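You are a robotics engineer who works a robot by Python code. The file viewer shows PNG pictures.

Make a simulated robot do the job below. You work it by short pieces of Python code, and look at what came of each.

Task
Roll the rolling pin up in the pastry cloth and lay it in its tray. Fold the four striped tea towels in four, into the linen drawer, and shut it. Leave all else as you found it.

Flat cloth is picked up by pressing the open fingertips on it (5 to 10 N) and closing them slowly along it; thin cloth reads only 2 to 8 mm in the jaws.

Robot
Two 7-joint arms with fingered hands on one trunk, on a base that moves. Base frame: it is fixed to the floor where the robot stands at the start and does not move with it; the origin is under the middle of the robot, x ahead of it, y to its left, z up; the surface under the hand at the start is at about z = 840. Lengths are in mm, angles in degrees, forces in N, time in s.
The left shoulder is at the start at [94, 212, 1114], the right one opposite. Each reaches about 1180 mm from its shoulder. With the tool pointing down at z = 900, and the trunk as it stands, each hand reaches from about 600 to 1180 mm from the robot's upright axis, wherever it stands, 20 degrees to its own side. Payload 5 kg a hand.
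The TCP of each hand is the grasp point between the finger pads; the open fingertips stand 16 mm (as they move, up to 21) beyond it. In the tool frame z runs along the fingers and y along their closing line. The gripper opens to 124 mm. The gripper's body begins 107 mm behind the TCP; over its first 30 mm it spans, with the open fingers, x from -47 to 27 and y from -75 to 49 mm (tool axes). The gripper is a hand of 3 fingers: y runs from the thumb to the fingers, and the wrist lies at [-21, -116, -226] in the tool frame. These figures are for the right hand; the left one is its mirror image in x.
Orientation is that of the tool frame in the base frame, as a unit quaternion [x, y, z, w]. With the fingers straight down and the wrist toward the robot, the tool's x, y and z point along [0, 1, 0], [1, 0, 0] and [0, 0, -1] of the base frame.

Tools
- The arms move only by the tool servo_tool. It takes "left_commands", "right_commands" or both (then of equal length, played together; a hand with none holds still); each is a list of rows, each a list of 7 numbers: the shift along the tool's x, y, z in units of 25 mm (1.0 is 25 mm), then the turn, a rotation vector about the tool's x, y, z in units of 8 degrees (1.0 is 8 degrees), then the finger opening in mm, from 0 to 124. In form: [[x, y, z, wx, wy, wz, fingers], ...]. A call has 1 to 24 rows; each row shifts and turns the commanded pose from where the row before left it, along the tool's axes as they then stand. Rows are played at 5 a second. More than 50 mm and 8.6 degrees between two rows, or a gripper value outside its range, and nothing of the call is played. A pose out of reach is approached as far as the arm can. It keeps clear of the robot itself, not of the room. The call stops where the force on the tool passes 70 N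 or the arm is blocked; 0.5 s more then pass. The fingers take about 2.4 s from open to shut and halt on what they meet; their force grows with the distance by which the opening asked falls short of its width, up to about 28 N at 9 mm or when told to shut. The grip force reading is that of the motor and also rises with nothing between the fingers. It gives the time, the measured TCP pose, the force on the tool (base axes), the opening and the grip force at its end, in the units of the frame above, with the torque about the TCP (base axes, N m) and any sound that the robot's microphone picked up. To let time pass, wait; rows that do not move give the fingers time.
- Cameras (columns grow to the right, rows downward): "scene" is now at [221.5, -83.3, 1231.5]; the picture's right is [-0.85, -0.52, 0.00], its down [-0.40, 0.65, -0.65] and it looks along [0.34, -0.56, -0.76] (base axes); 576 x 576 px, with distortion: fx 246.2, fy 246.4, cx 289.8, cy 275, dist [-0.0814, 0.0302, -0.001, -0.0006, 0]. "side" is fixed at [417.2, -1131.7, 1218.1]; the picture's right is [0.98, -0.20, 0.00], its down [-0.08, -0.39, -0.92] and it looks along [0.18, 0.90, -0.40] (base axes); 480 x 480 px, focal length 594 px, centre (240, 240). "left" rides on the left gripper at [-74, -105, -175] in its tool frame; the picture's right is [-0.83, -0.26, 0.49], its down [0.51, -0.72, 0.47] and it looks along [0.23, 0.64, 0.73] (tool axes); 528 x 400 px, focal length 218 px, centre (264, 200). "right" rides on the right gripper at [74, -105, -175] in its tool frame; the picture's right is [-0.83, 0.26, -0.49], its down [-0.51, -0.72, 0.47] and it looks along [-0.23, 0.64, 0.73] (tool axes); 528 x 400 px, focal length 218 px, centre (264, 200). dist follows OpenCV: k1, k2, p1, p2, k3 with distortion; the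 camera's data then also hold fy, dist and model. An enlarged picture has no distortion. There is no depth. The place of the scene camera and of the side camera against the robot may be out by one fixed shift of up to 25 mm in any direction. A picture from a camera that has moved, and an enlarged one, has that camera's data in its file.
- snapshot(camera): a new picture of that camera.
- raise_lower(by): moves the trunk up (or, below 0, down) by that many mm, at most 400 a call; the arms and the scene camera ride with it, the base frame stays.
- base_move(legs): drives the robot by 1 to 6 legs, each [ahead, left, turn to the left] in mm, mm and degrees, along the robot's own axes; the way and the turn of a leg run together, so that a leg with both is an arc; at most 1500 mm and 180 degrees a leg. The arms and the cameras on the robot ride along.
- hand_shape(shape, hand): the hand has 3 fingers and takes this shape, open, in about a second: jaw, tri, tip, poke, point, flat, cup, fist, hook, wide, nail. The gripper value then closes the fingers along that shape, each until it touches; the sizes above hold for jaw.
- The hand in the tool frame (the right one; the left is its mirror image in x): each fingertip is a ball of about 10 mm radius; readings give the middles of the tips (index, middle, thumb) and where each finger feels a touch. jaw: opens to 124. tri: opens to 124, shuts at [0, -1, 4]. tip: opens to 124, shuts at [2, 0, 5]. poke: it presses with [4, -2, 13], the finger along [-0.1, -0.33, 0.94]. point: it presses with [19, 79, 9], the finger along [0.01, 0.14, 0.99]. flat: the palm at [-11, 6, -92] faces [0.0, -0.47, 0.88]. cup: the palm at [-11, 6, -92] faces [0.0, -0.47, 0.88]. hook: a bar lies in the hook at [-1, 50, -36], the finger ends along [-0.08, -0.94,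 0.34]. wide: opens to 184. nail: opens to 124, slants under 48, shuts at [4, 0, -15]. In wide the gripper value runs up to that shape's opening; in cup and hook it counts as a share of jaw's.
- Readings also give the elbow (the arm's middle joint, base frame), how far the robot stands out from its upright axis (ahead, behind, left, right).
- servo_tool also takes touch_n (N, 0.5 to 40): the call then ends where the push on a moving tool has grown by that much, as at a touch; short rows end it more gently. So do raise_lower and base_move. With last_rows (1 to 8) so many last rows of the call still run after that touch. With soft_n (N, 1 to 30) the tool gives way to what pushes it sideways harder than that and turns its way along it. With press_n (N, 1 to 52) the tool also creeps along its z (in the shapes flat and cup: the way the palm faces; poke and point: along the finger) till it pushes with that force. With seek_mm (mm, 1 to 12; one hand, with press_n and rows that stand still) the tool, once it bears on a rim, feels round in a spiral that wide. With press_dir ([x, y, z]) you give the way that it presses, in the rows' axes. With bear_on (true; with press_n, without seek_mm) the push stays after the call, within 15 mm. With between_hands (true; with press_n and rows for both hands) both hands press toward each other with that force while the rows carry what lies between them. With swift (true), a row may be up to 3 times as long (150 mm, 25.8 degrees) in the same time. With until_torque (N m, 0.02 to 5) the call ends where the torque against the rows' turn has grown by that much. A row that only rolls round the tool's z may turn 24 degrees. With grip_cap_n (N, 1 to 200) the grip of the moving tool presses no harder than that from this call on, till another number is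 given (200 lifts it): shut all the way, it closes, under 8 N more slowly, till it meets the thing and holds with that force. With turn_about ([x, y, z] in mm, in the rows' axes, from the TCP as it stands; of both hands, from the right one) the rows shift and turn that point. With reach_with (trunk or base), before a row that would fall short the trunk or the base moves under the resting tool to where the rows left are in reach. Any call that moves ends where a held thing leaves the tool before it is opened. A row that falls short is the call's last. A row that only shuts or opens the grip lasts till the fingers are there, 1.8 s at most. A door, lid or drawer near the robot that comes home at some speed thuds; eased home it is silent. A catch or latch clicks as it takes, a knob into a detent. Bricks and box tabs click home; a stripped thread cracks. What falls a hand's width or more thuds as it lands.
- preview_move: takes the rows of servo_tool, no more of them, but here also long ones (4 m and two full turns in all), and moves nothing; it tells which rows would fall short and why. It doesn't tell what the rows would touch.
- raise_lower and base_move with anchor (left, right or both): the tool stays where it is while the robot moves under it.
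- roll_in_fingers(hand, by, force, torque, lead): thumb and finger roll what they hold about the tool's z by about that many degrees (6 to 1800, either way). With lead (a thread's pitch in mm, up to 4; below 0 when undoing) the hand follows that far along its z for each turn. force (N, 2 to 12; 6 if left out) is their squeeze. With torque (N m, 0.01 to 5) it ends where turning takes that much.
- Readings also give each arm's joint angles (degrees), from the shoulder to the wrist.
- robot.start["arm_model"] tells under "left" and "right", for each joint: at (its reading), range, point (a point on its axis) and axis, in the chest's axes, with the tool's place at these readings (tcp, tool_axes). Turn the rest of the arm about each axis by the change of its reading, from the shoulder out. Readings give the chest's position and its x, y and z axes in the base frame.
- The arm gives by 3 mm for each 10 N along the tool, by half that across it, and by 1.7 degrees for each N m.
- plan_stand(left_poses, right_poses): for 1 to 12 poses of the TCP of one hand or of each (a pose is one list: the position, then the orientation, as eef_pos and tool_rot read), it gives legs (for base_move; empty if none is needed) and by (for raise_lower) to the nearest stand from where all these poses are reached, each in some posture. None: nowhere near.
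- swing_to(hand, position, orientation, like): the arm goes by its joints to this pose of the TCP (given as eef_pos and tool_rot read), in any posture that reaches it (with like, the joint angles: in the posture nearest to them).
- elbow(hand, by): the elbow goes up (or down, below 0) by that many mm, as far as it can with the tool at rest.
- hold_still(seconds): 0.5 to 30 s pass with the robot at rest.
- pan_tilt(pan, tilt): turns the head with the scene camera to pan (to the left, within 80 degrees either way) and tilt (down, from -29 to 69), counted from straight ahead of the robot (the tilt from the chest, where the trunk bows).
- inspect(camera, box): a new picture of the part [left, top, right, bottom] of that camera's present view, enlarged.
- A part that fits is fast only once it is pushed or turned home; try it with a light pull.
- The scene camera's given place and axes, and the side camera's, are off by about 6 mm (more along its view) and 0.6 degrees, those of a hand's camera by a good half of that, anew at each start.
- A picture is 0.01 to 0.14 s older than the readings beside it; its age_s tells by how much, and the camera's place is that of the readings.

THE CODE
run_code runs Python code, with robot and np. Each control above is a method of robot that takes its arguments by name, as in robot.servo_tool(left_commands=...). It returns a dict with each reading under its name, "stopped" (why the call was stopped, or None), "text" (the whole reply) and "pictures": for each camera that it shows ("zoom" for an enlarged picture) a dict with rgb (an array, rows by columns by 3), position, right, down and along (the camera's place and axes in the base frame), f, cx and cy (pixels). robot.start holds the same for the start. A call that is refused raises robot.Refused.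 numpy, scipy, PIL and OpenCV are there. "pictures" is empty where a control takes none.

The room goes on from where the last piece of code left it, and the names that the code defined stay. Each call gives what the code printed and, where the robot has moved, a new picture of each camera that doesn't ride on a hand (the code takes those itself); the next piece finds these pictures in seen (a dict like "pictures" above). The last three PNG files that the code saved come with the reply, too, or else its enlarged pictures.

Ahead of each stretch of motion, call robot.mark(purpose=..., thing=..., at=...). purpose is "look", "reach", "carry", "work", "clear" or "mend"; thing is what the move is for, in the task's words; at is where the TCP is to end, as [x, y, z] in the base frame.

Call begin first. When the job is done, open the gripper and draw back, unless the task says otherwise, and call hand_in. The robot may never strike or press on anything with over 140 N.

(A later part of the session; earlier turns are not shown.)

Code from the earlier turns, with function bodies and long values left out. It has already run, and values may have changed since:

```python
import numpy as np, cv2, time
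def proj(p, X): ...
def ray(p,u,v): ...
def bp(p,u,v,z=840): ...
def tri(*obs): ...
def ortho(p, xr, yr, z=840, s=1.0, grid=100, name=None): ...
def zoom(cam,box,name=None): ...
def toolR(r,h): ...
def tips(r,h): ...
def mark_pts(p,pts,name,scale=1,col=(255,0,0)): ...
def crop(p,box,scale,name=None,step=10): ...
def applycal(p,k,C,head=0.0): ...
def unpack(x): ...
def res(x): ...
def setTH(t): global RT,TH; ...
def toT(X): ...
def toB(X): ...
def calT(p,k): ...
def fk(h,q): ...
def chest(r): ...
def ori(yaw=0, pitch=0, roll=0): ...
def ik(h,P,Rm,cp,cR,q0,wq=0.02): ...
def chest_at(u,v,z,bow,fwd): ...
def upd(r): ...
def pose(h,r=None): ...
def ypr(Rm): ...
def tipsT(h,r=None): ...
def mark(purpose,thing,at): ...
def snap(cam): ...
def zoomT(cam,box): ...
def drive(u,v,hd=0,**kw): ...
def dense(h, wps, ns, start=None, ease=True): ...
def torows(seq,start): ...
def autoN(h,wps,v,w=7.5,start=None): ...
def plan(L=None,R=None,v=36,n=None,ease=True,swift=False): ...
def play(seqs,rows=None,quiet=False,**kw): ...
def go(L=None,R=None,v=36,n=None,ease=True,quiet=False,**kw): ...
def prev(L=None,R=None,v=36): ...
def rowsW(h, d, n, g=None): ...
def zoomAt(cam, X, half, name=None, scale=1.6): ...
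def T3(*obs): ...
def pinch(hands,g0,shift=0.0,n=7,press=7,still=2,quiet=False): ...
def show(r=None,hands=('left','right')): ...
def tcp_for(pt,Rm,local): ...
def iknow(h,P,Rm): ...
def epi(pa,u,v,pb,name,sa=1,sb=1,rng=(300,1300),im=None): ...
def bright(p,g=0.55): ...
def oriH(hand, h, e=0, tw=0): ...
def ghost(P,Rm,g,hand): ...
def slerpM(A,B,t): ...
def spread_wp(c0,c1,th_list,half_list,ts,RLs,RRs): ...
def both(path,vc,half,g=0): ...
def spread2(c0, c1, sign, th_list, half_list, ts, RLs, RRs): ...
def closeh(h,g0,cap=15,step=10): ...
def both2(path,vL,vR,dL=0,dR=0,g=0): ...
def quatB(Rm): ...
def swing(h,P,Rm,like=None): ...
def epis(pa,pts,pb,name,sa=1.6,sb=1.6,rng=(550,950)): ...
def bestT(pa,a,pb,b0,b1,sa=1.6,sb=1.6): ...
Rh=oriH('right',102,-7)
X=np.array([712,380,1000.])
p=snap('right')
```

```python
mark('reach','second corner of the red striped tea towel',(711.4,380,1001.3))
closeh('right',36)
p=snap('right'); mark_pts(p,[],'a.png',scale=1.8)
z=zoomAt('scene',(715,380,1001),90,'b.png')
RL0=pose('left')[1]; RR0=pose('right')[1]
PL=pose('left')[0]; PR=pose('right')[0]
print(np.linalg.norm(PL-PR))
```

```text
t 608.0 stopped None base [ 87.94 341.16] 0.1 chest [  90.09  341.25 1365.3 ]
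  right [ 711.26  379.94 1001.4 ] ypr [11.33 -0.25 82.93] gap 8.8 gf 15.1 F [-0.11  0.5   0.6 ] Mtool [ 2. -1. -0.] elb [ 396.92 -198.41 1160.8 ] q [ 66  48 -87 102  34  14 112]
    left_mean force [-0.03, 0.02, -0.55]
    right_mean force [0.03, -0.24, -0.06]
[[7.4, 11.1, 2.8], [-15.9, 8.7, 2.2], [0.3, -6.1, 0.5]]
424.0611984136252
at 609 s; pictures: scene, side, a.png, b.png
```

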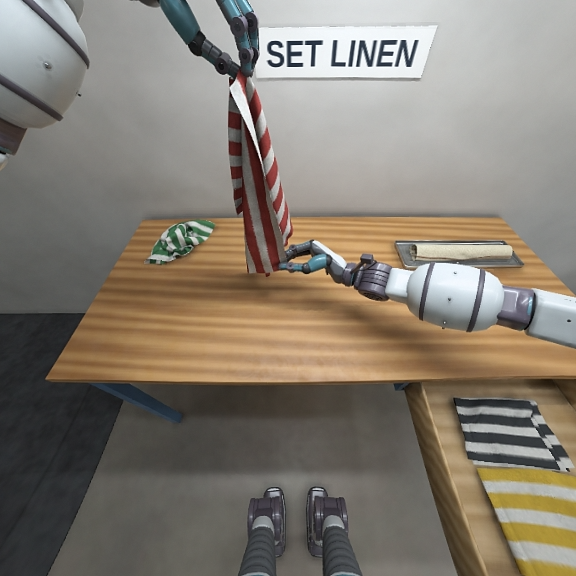

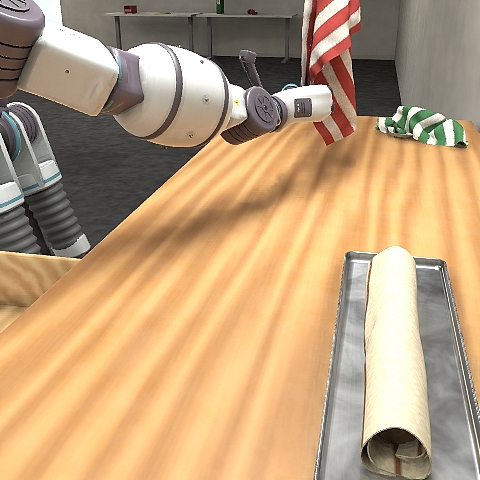

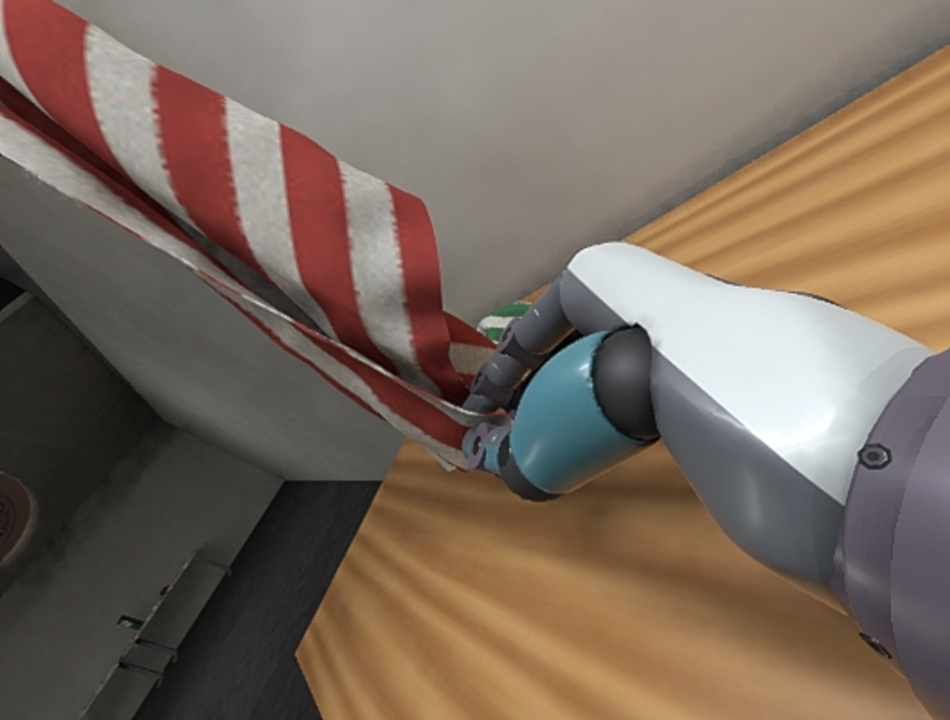

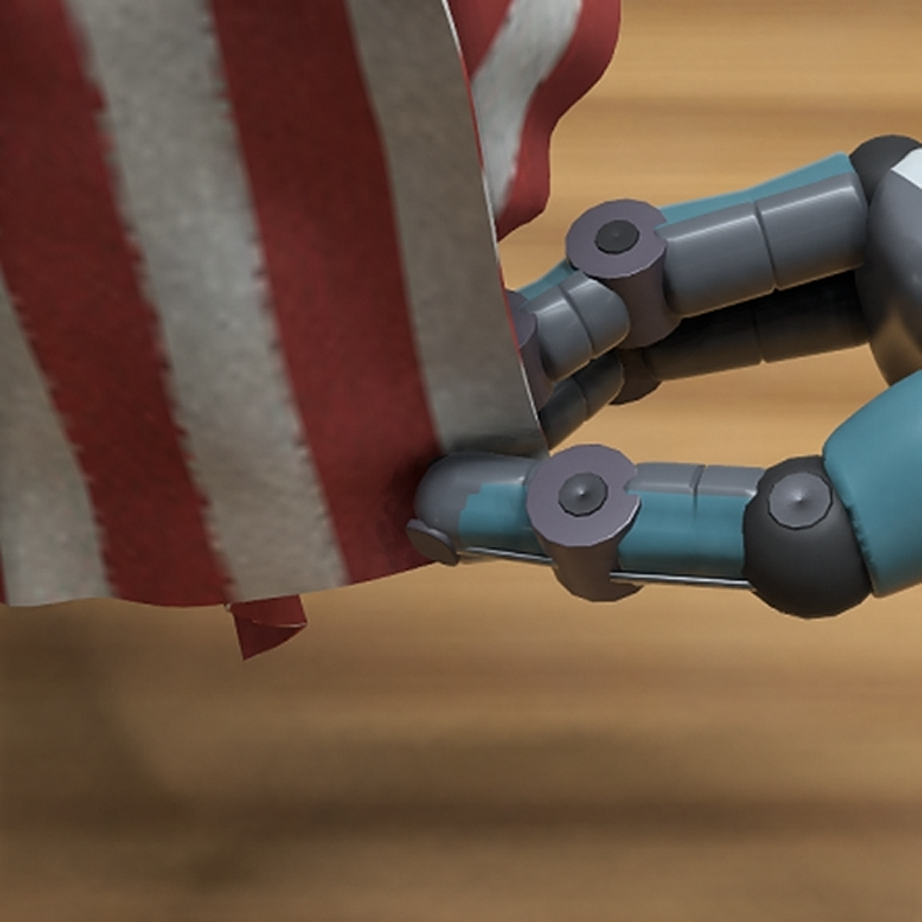

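```python
c0=(PL+PR)/2; c1=np.array([672,345,1200.])
ts=[0.3,0.65,1.0]
RLs=[slerpM(RL0,ori(-35,25),t) for t in ts]; RRs=[slerpM(RR0,ori(0,25),t) for t in ts]
L,R=spread2(c0,c1,+1,[32,64,94],[195,195,203],ts,RLs,RRs)
for a,b in zip(L,R): print(a[0],b[0],ypr(a[1]),ypr(b[1]))
prev(L=L,R=R)
```

```text
[ 714.83  492.27 1372.68] [ 714.83  285.6  1041.95] [-76.57  28.75  -0.84] [ 4.15  5.17 58.1 ]
[ 693.41  542.23 1289.14] [ 693.41  191.7  1118.18] [-55.62  26.81  -0.8 ] [-0.54 14.55 29.54]
[ 672.    547.51 1185.84] [ 672.    142.49 1214.16] [-35.  25.  -0.] [ 0. 25. -0.]
every row is in reach
at 609 s; pictures: scene, side
```

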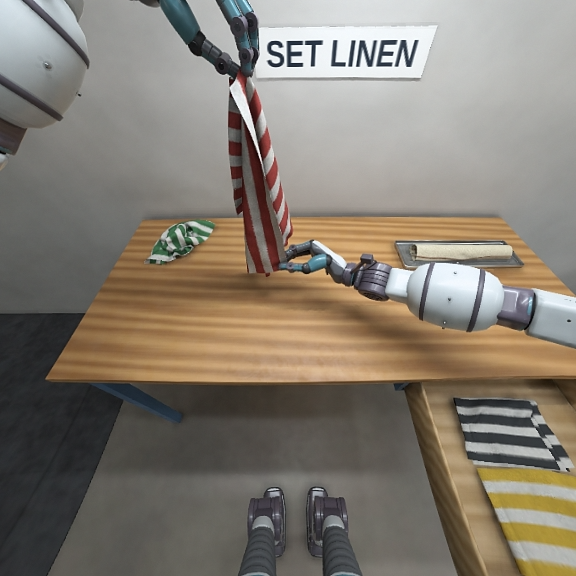

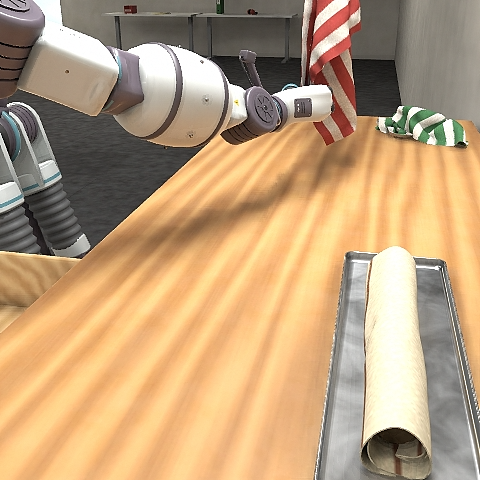

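```python
mark('work','red striped tea towel (spread it between the hands)',R[-1][0])
go(L=L,R=R,n=[6,6,8])
upd(robot.hold_still(seconds=0.8))
z=zoomAt('scene',(672,345,1050),330,'a.png')
z=zoomAt('scene',tuple(pose('left')[0]),110,'b.png')
z=zoomAt('side',(690,345,1050),260,'c.png')
```

```text
t 613.6 stopped None base [ 87.94 341.16] 0.1 chest [  91.71  340.32 1366.9 ]
  left [ 672.03  547.69 1186.  ] ypr [-35.13  25.3    0.08] gap 5.6 gf 15.2 F [-0.03  0.31 -0.2 ] Mtool [ 1. -1.  4.] elb [ 228.07 1013.05 1297.3 ] q [ 64  77 -53 134  58 -38  31]
  right [ 670.68  140.65 1213.5 ] ypr [ 0.09 25.52  0.23] gap 8.8 gf 15.2 F [ 0.45 -0.02 -0.4 ] Mtool [ 2.  2. -1.] elb [ 323.85 -303.52 1365.  ] q [102  68 -90 143  29 -77  83]
at 614 s; pictures: scene, side, a.png, b.png, c.png
```

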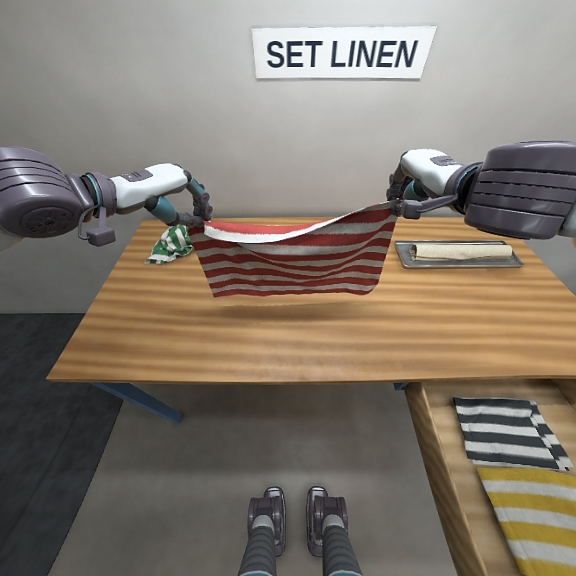

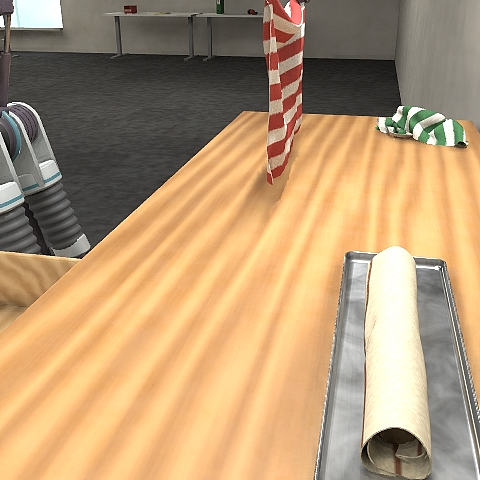

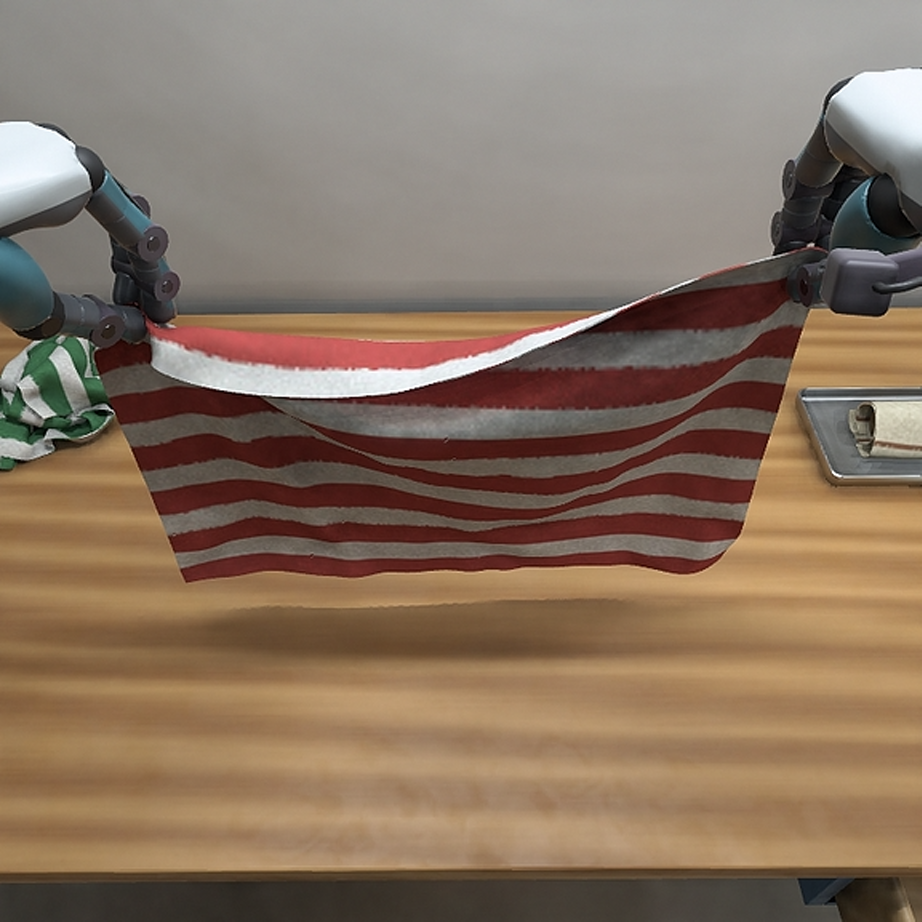

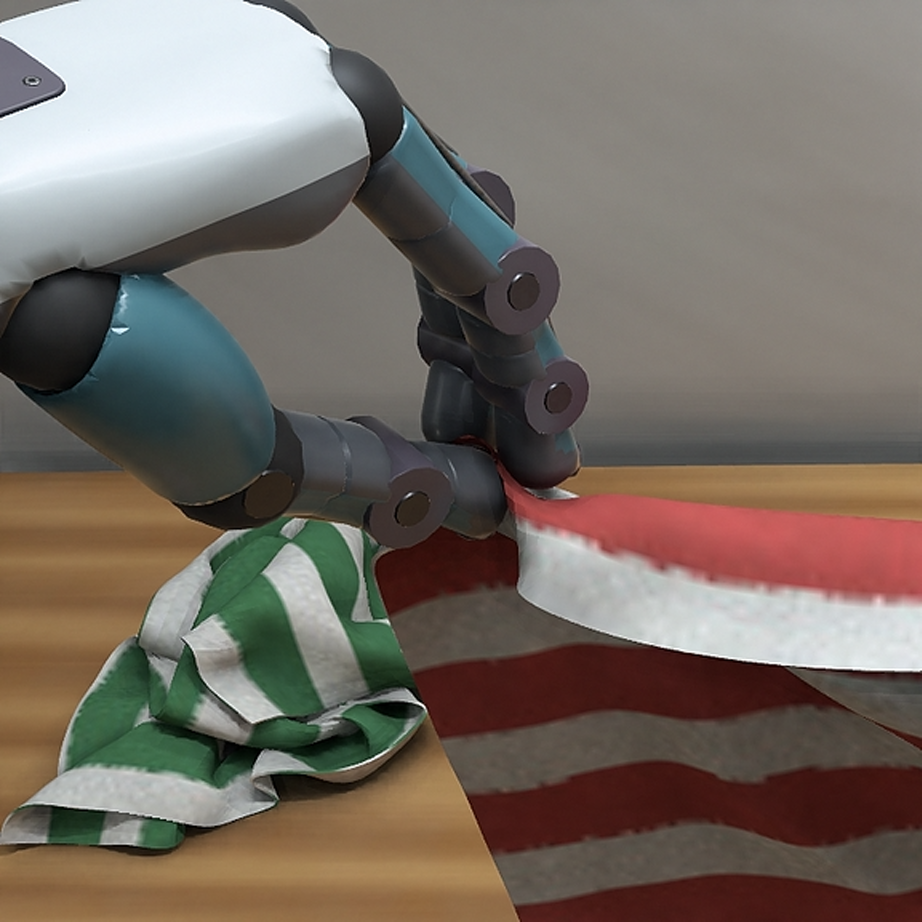

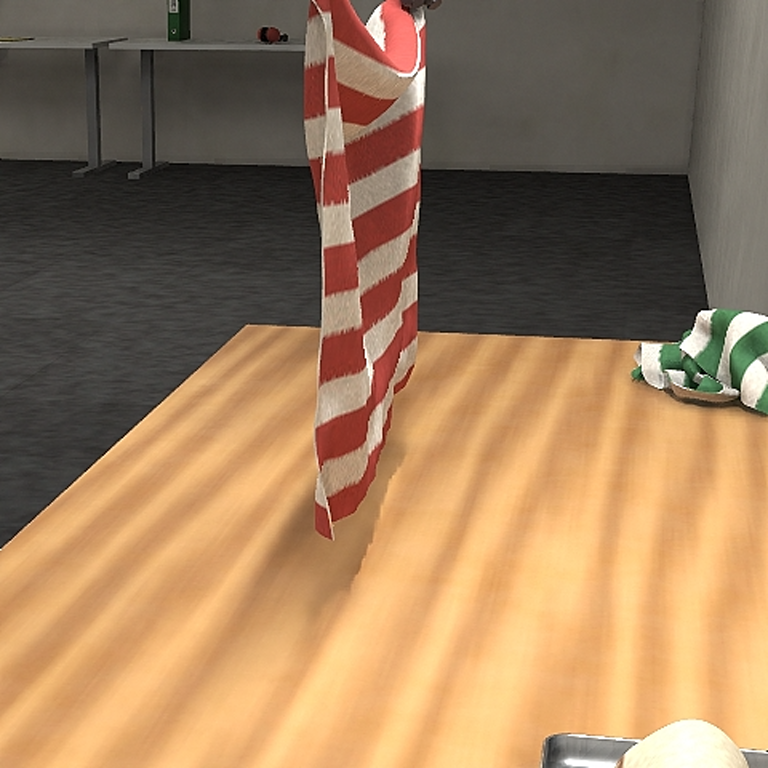

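```python
za=zoomAt('scene',(680,150,900),90,'a.png')
zb=zoomAt('side',(680,140,930),90,'b.png')
zc=zoomAt('scene',(672,345,1000),280,'c.png')
```

```text
at 614 s; pictures: a.png, b.png, c.png
```

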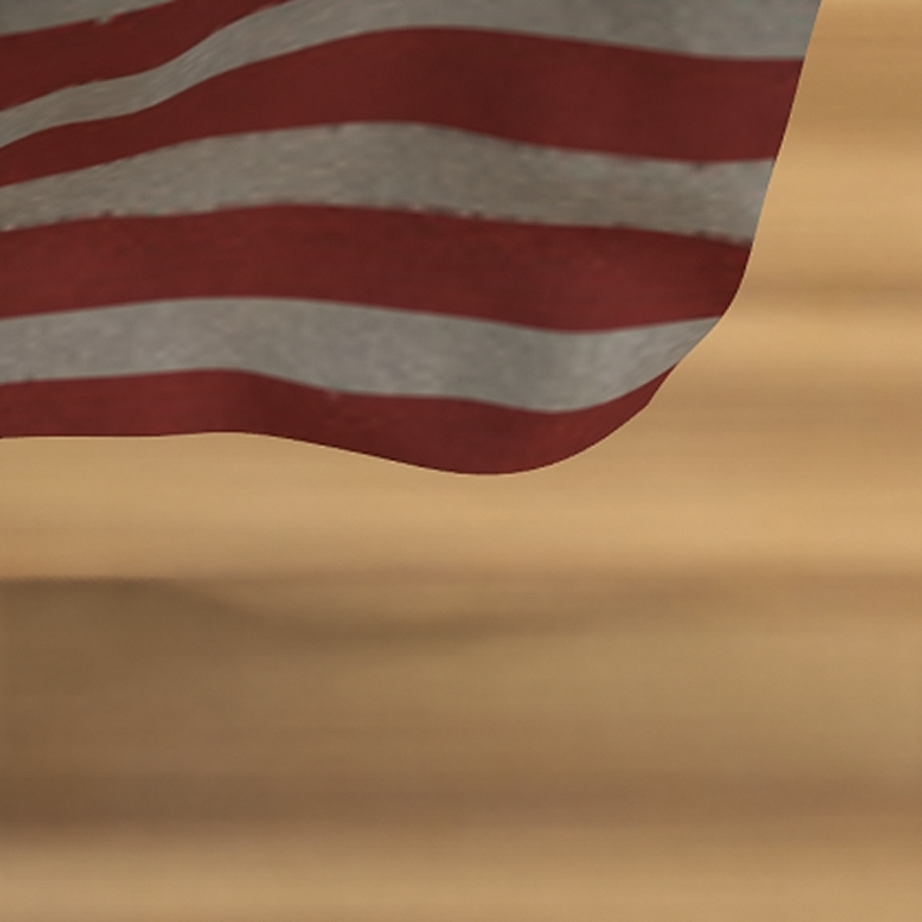

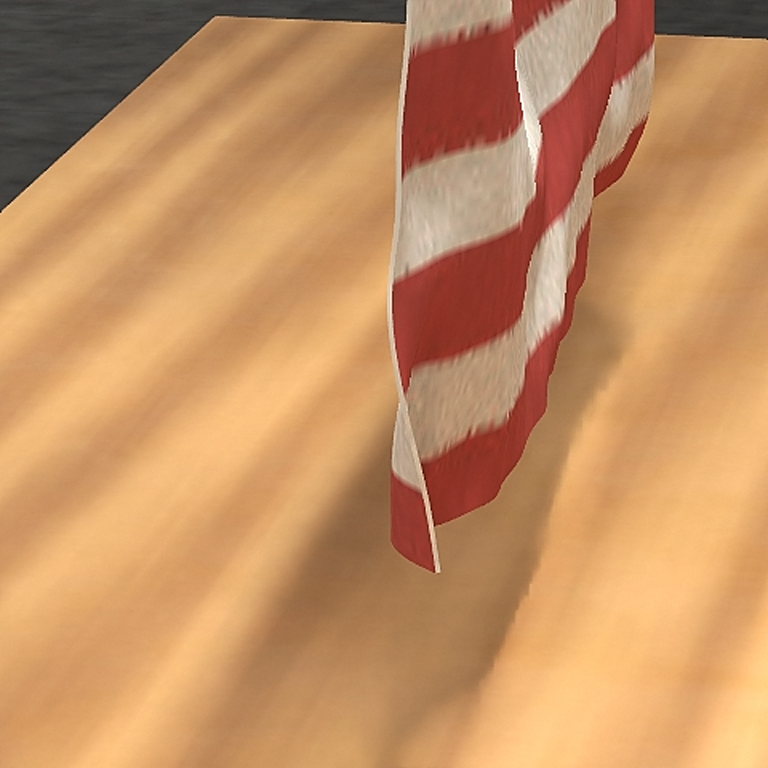

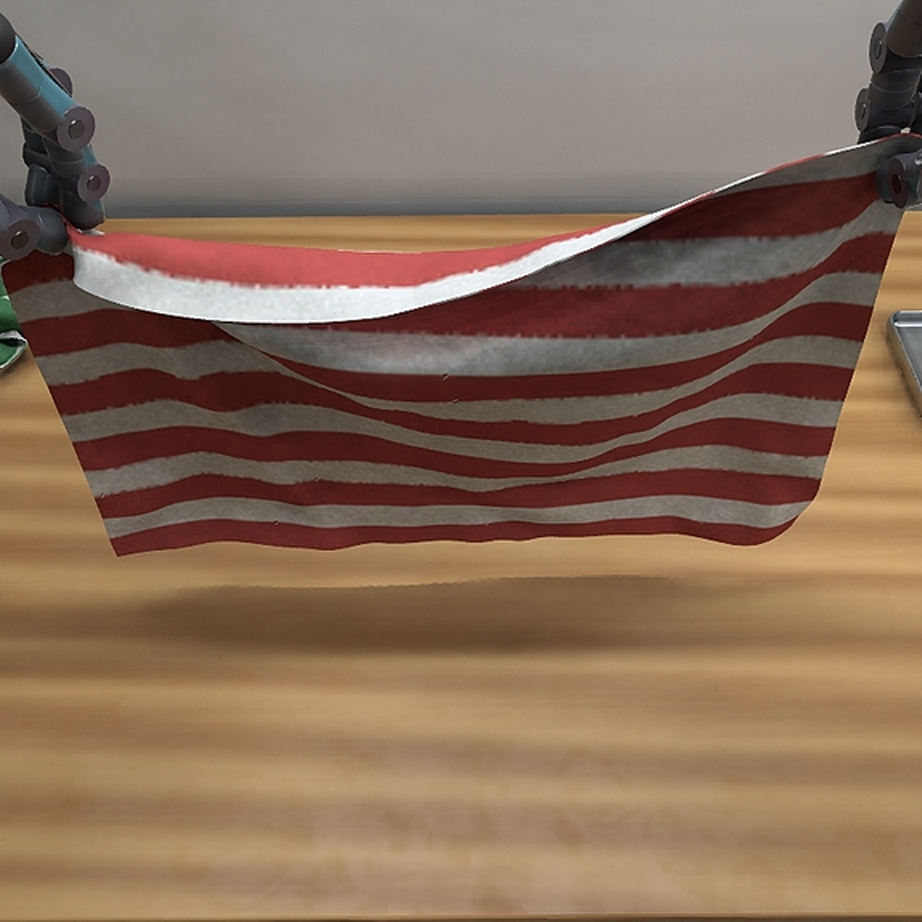

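```python
print(T3((za,1.6,650,402),(zb,1.6,438,572)))
print(T3((za,1.6,738,290),(zb,1.6,391,315)))
zd=zoomAt('side',(690,580,900),70,'a.png')
def bpu(p,px,py,u):
    d=ray(p,px,py); t=(u-p['position'][0])/d[0]; return p['position']+t*d
for u in (660,675,690,705): print(u,bpu(zc,118/1.6,556/1.6,u),bpu(zc,450/1.6,542/1.6,u))
pl=snap('left'); mark_pts(pl,[],'b.png',scale=1.8)
pr=snap('right'); mark_pts(pr,[],'c.png',scale=1.8)
```

```text
(array([697.73, 107.43, 896.77]), array([0.3, 0.3]))
(array([683.84, 108.63, 954.62]), array([2.4, 2.4]))
660 [660.   579.72 917.52] [660.   352.9  931.02]
675 [675.   588.01 896.19] [675.   352.87 910.18]
690 [690.   596.3  874.85] [690.   352.85 889.34]
705 [705.   604.59 853.51] [705.   352.82 868.49]
at 614 s; pictures: a.png, b.png, c.png
```

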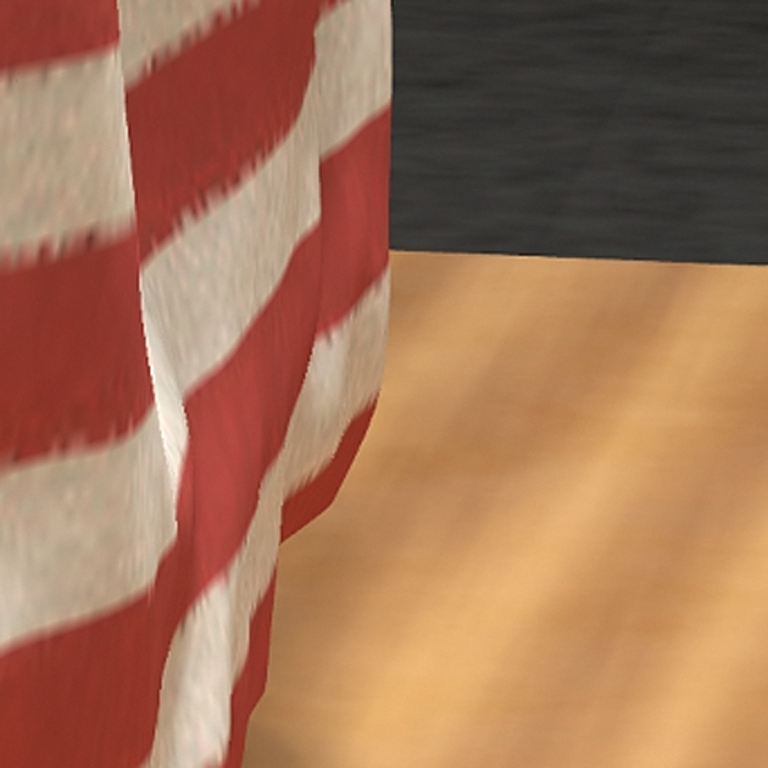

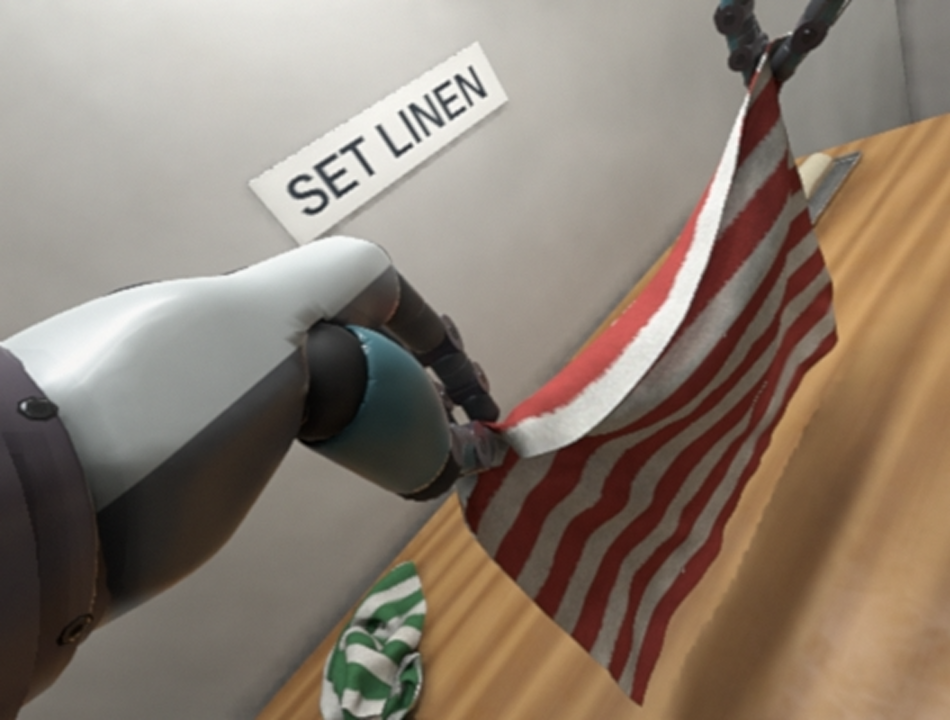

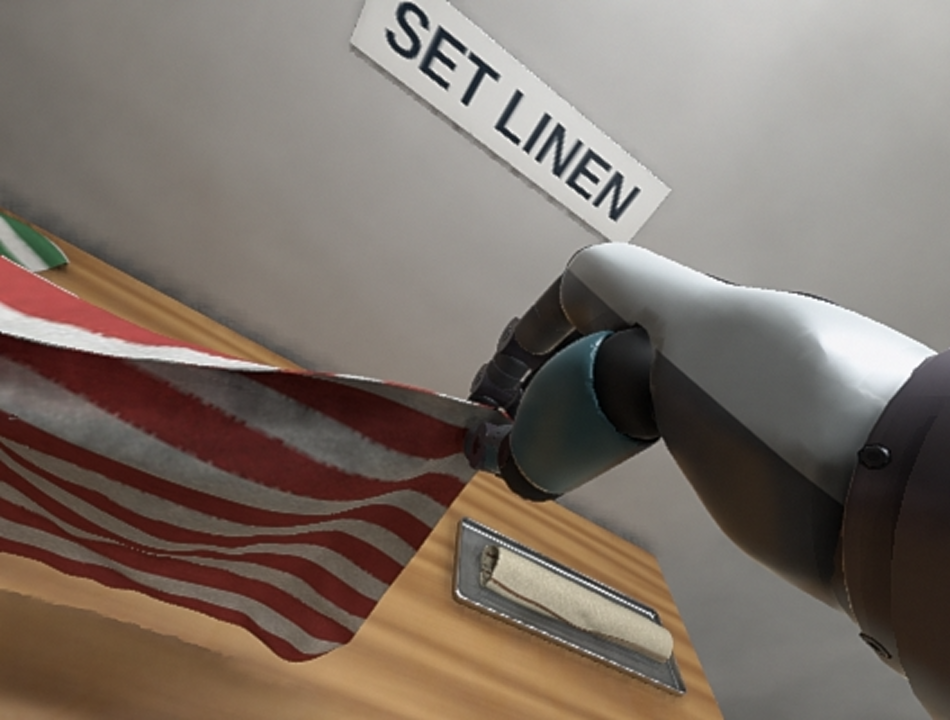

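```python
print('LB',T3((zc,1.6,118,556),(pl,1.8,640,706)))
print('RB',T3((pl,1.8,835,343),(pr,1.8,345,645)))
zz=zoomAt('left',tuple(pose('left')[0]+np.array([0,0,-30])),80,'a.png')
zs=zoomAt('scene',tuple(pose('left')[0]+np.array([0,0,-20])),60,'b.png')
```

```text
LB (array([670.76, 583.5 , 905.72]), array([2.3, 2.3]))
RB (array([717.36,  84.43, 853.54]), array([13.9, 13.9]))
at 614 s; pictures: a.png, b.png
```

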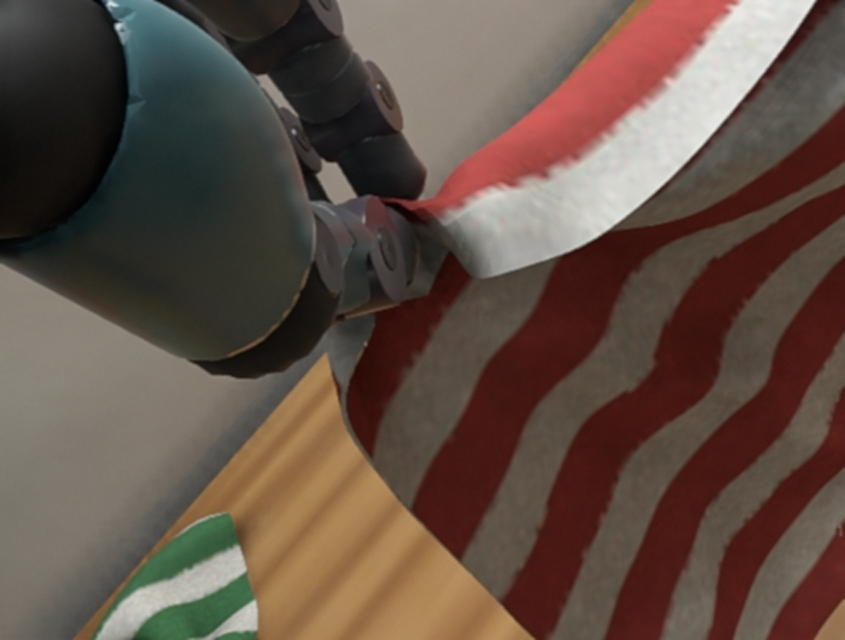

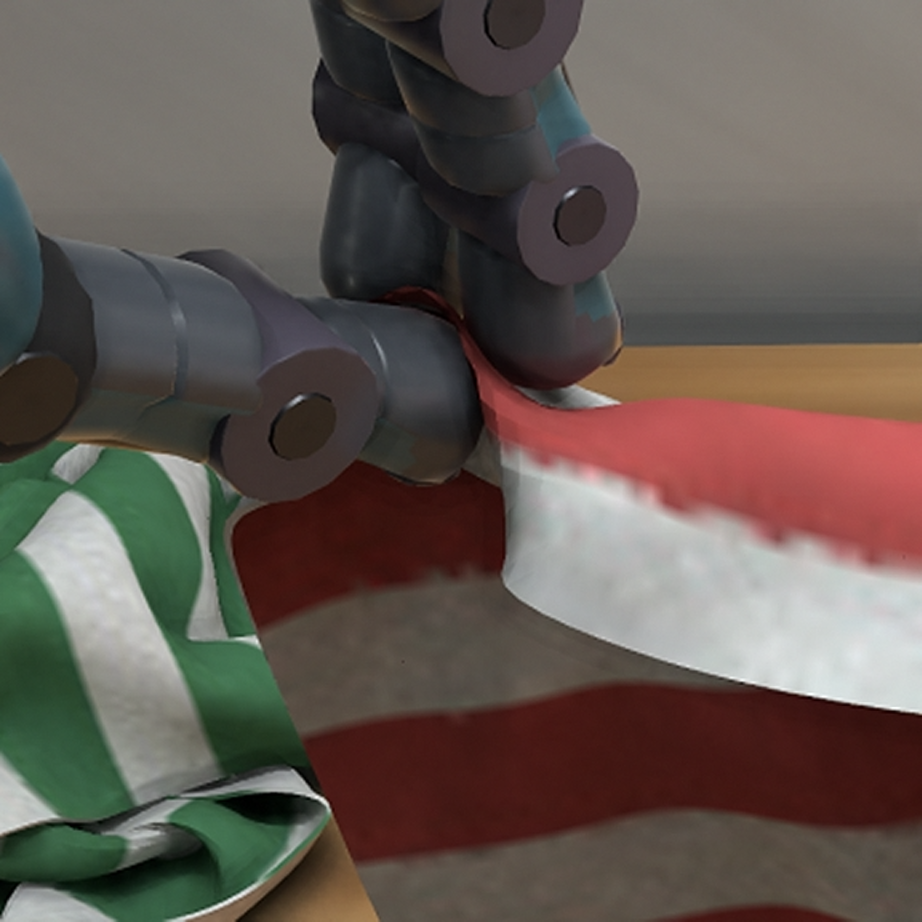

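```python
vL,vR=551,133
pathR=[(702,1184,22),(757,1158,18),(825,1110,13),(895,1040,8),(950,975,5)]
pathL=[(702,1148,22),(755,1121,18),(820,1073,14),(888,1003,10),(941,940,8)]
R=[(np.array([u,vR,z],float),ori(0,p),0) for u,z,p in pathR]
L=[(np.array([u,vL,z],float),ori(-36,p),0) for u,z,p in pathL]
prev(L=L,R=R)
mark('work','red striped tea towel (lay its lower half on the table)',R[-1][0])
go(L=L,R=R,n=[3,2,3,3,4])
z=zoomAt('scene',(830,345,860),300,'a.png')
o=ortho(z,(650,1000),(50,650),z=843,s=1.6,grid=50,name='b.png')
z2=zoomAt('side',(850,345,880),170,'c.png')
```

```text
every row is in reach
t 618.0 stopped None base [ 87.85 341.12] 0.1 chest [  89.74  340.32 1366.5 ]
  left [937.9  553.64 940.  ] ypr [-35.79   7.74   0.05] gap 5.6 gf 15.2 F [ 0.22 -0.01  0.4 ] Mtool [-4. -1.  1.] elb [ 438.64  853.83 1182.6 ] q [ 70  42 -65  78  73 -43  -8]
  right [949.28 134.21 973.  ] ypr [ 0.14  4.64 -0.01] gap 8.8 gf 15.2 F [-0.84  0.17  0.3 ] Mtool [-0.  2. -2.] elb [ 487.3  -159.49 1295.7 ] q [ 91  42 -96  85  47 -51  62]
at 619 s; pictures: scene, side, a.png, b.png, c.png
```

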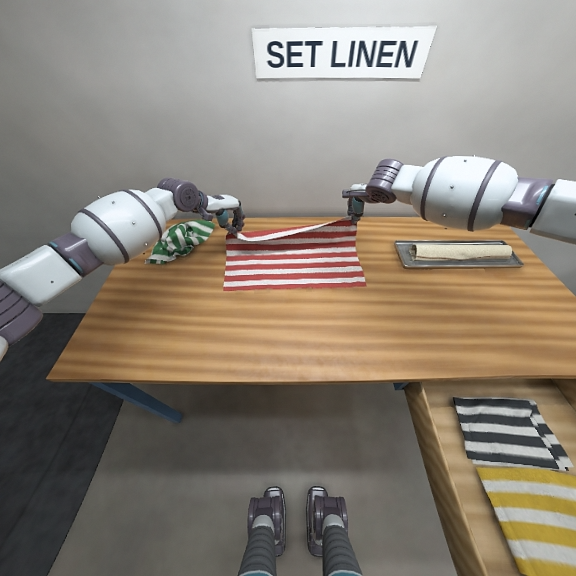

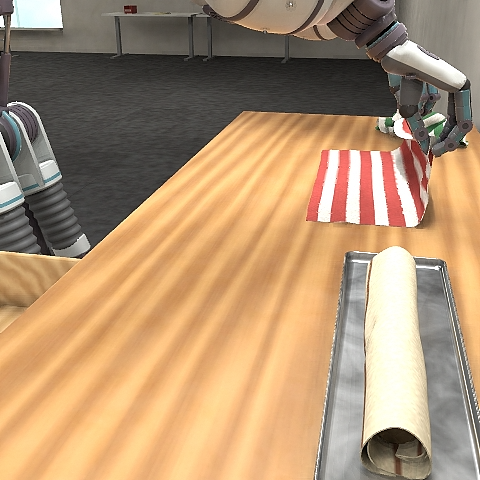

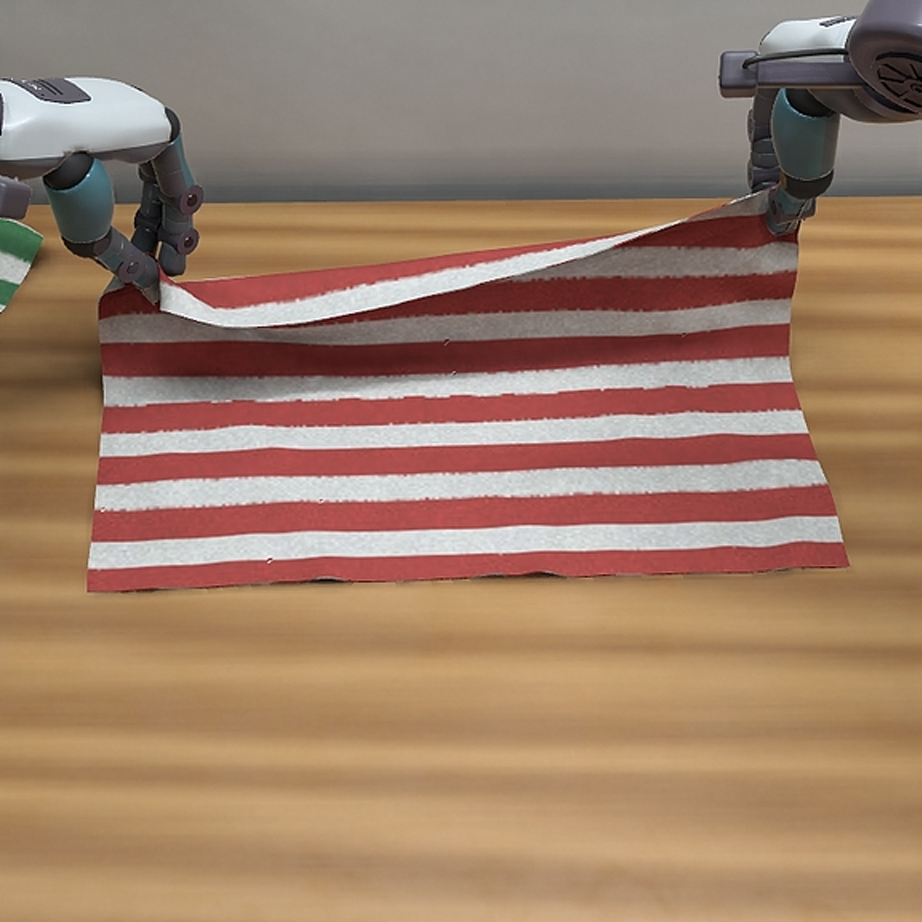

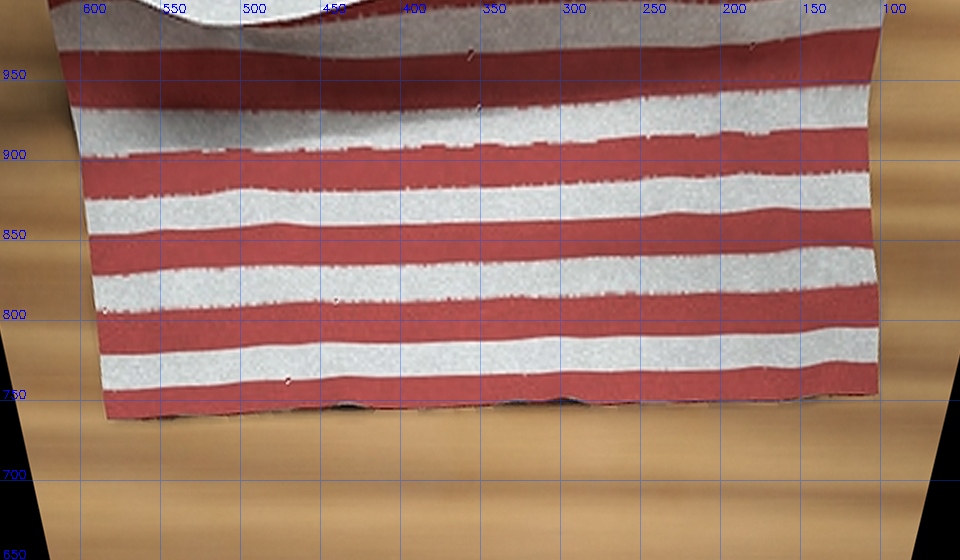

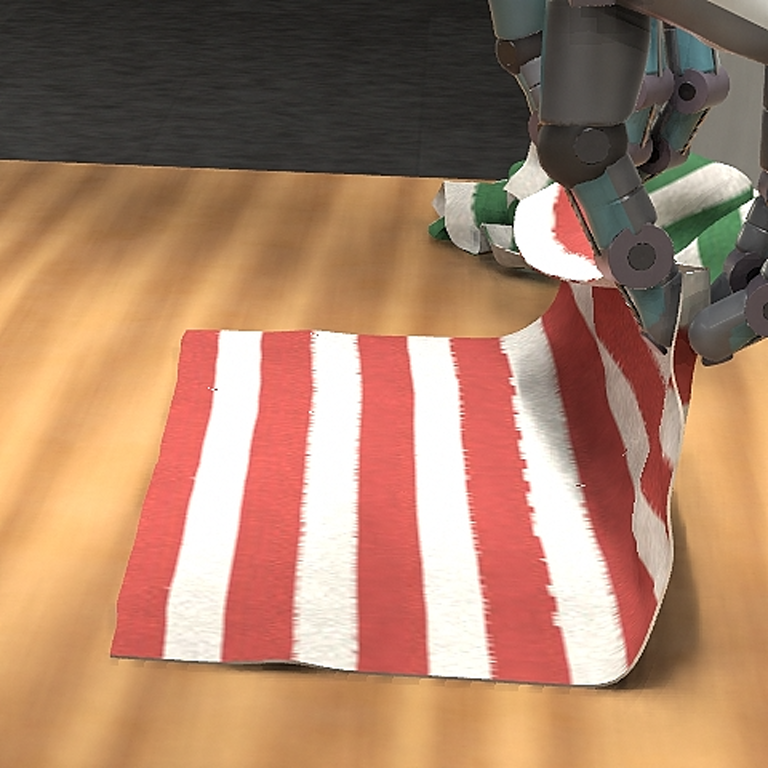

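```python
pathR=[(934,132,982,8),(877,131,965,13),(823,129,922,18),(782,128,880,21),(774,127,869,22)]
pathL=[(915,550,950,11),(872,548,942,16),(832,546,920,21),(803,544,897,25),(795,544,888,26)]
R=[(np.array([u,v,z],float),ori(0,p),0) for u,v,z,p in pathR]
L=[(np.array([u,v,z],float),ori(y,p),0) for (u,v,z,p),y in zip(pathL,[-36,-36,-36,-36,-36])]
mark('work','red striped tea towel (first fold)',R[-1][0])
go(L=L,R=R,n=[2,3,3,3,2])
z=zoomAt('scene',(830,345,860),300,'a.png')
zs=zoomAt('scene',tuple(pose('left')[0]+np.array([0,0,-20])),90,'b.png')
zz=zoomAt('left',tuple(pose('left')[0]+np.array([0,0,-30])),100,'c.png')
```

```text
t 621.6 stopped None base [ 87.94 341.16] 0.1 chest [  90.11  341.69 1365.9 ]
  left [797.44 542.12 889.3 ] ypr [-36.17  26.36   0.16] gap 5.6 gf 15.1 F [ 0.17 -0.14 -0.9 ] Mtool [-1.  1. -2.] elb [ 292.59  929.36 1130.3 ] q [ 46  56 -57 102  48 -17  12]
  right [774.16 128.27 869.  ] ypr [ 0.08 22.19 -0.13] gap 8.8 gf 15.5 F [ 0.59  0.15 -0.2 ] Mtool [ 1. -0.  2.] elb [ 374.02 -242.87 1210.2 ] q [ 72  55 -97 112  -5 -57  96]
at 623 s; pictures: scene, side, a.png, b.png, c.png
```

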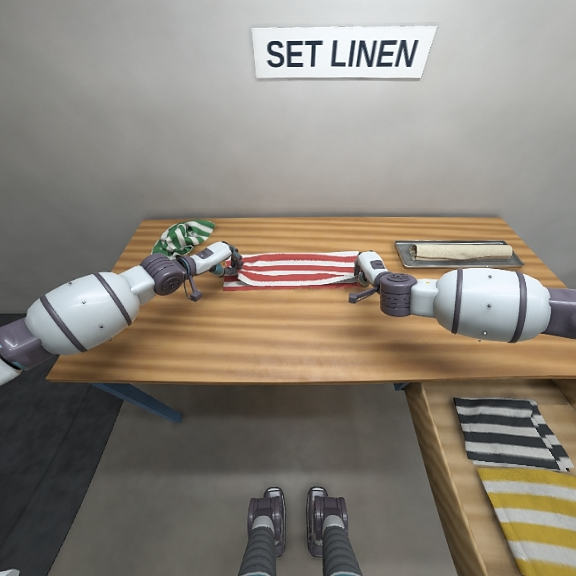

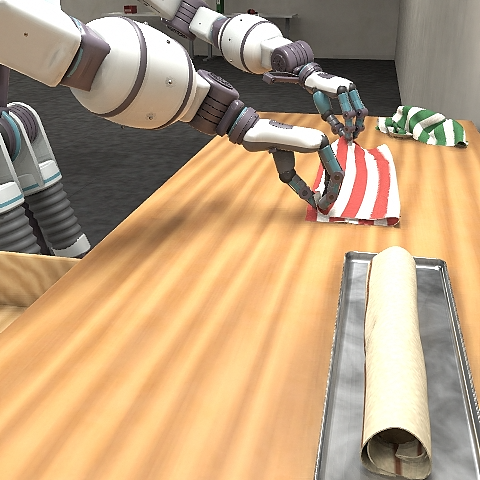

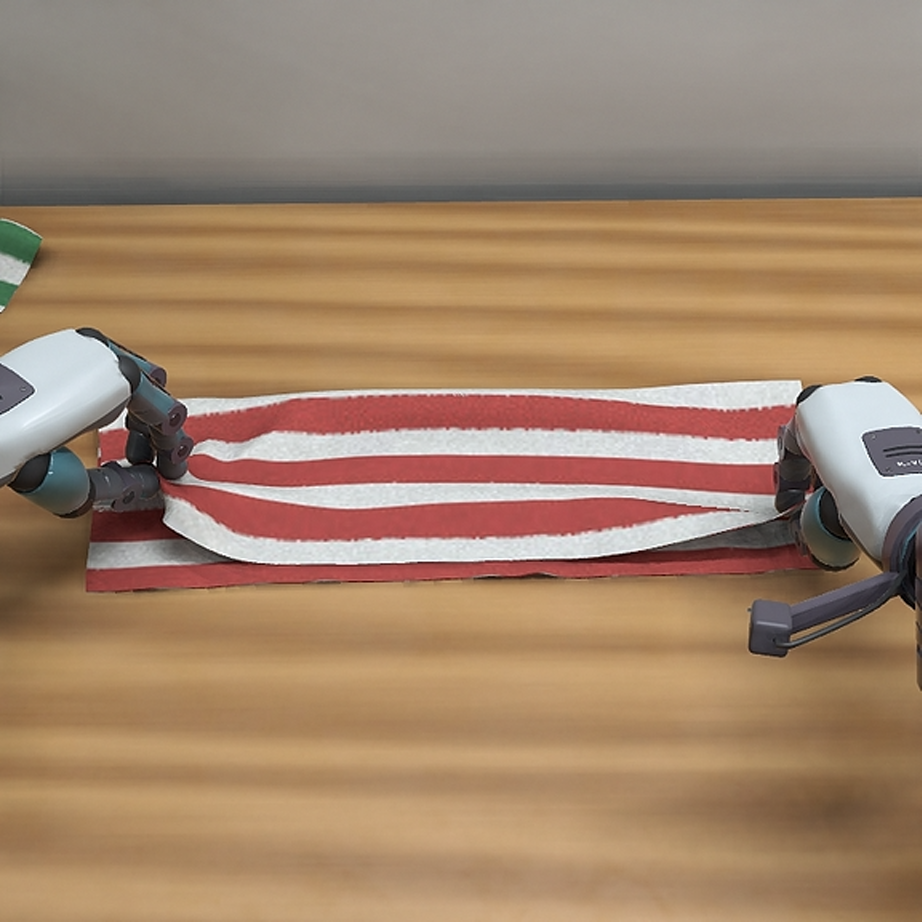

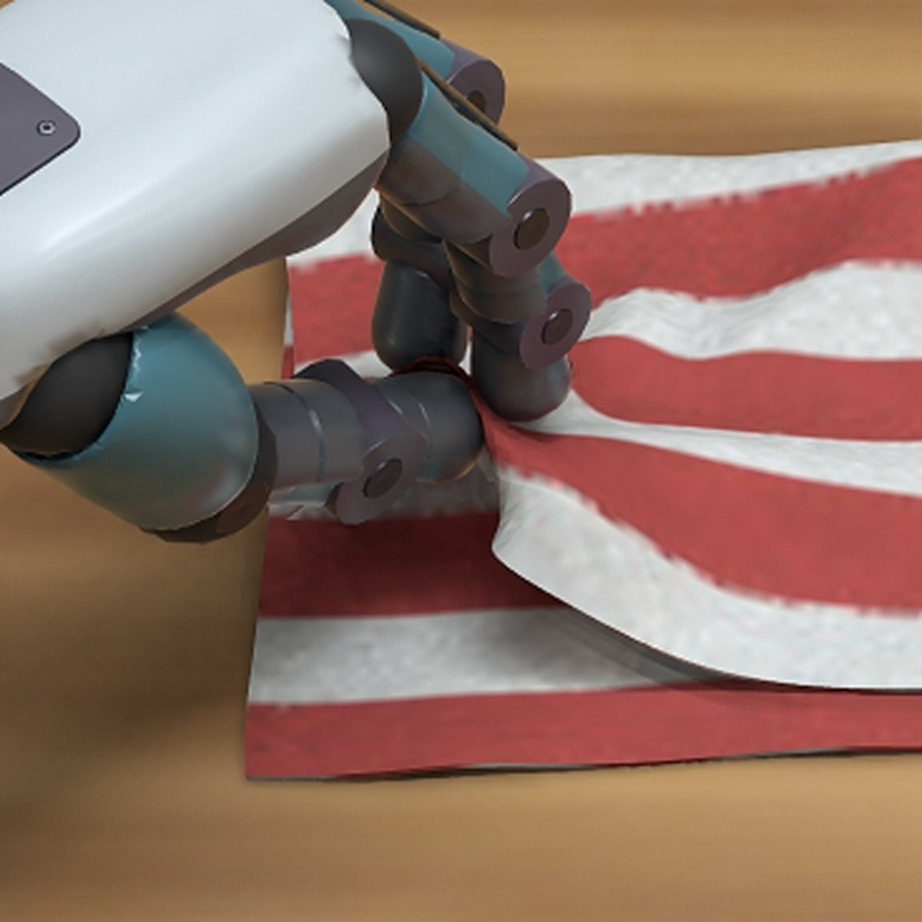

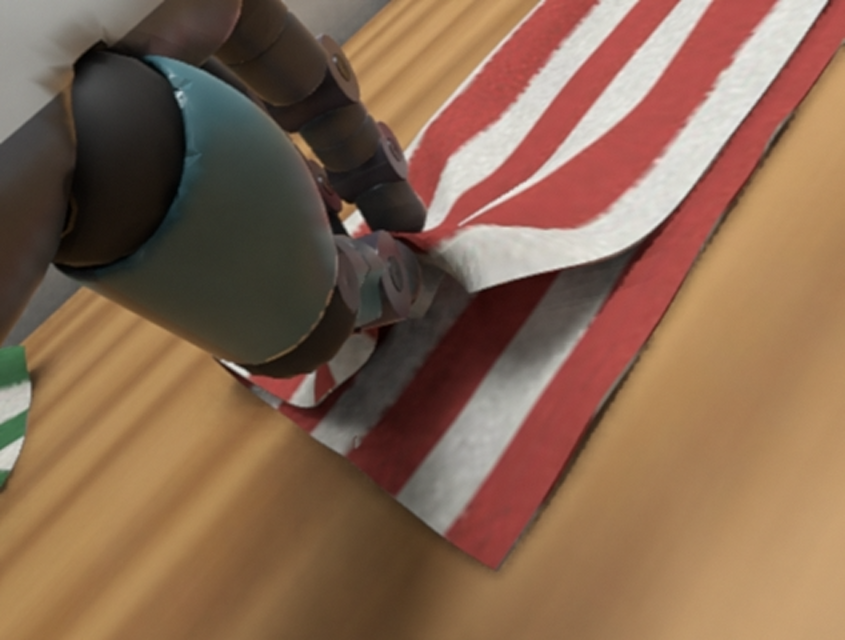

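```python
mark('work','red striped tea towel (first fold)',(768,126,868))
go(L=[(np.array([781,552,883.]),ori(-36,26),0)],R=[(np.array([768,126,868.]),ori(0,22),0)],n=[3],quiet=True)
mark('clear','red striped tea towel',(750,126,900))
go(L=[(np.array([780,553,883.]),ori(-36,26),14),(np.array([774,557,886.]),ori(-36,26),32),(np.array([762,566,905.]),ori(-36,26),40),(np.array([750,580,950.]),ori(-34,24),44)],
   R=[(np.array([768,126,868.]),ori(0,22),14),(np.array([767,126,869.]),ori(0,22),26),(np.array([753,126,885.]),ori(0,22),36),(np.array([748,132,950.]),ori(8,18),44)],n=[2,2,2,3])
z=zoomAt('scene',(830,345,860),300,'a.png')
o=ortho(z,(650,1000),(50,650),z=846,s=1.6,grid=50,name='b.png')
zz=zoomAt('left',(790,560,845),100,'c.png')
```

```text
t 626.5 stopped None base [ 87.94 341.16] 0.1 chest [  90.69  341.62 1366.2 ]
  left [752.41 581.07 951.5 ] ypr [-34.26  24.06   0.24] gap 41.5 gf 0.2 F [0.14 0.17 0.2 ] Mtool [ 2. -3. -0.] elb [ 248.75  971.03 1177.1 ] q [ 43  64 -52 112  47 -23  18]
  right [746.36 132.2  950.2 ] ypr [ 7.86 17.84  0.56] gap 41.7 gf 0.2 F [ 0.32  0.25 -0.5 ] Mtool [-2. -0.  3.] elb [ 347.59 -273.25 1266.9 ] q [ 80  62 -97 121  10 -52  84]
at 627 s; pictures: scene, side, a.png, b.png, c.png
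```

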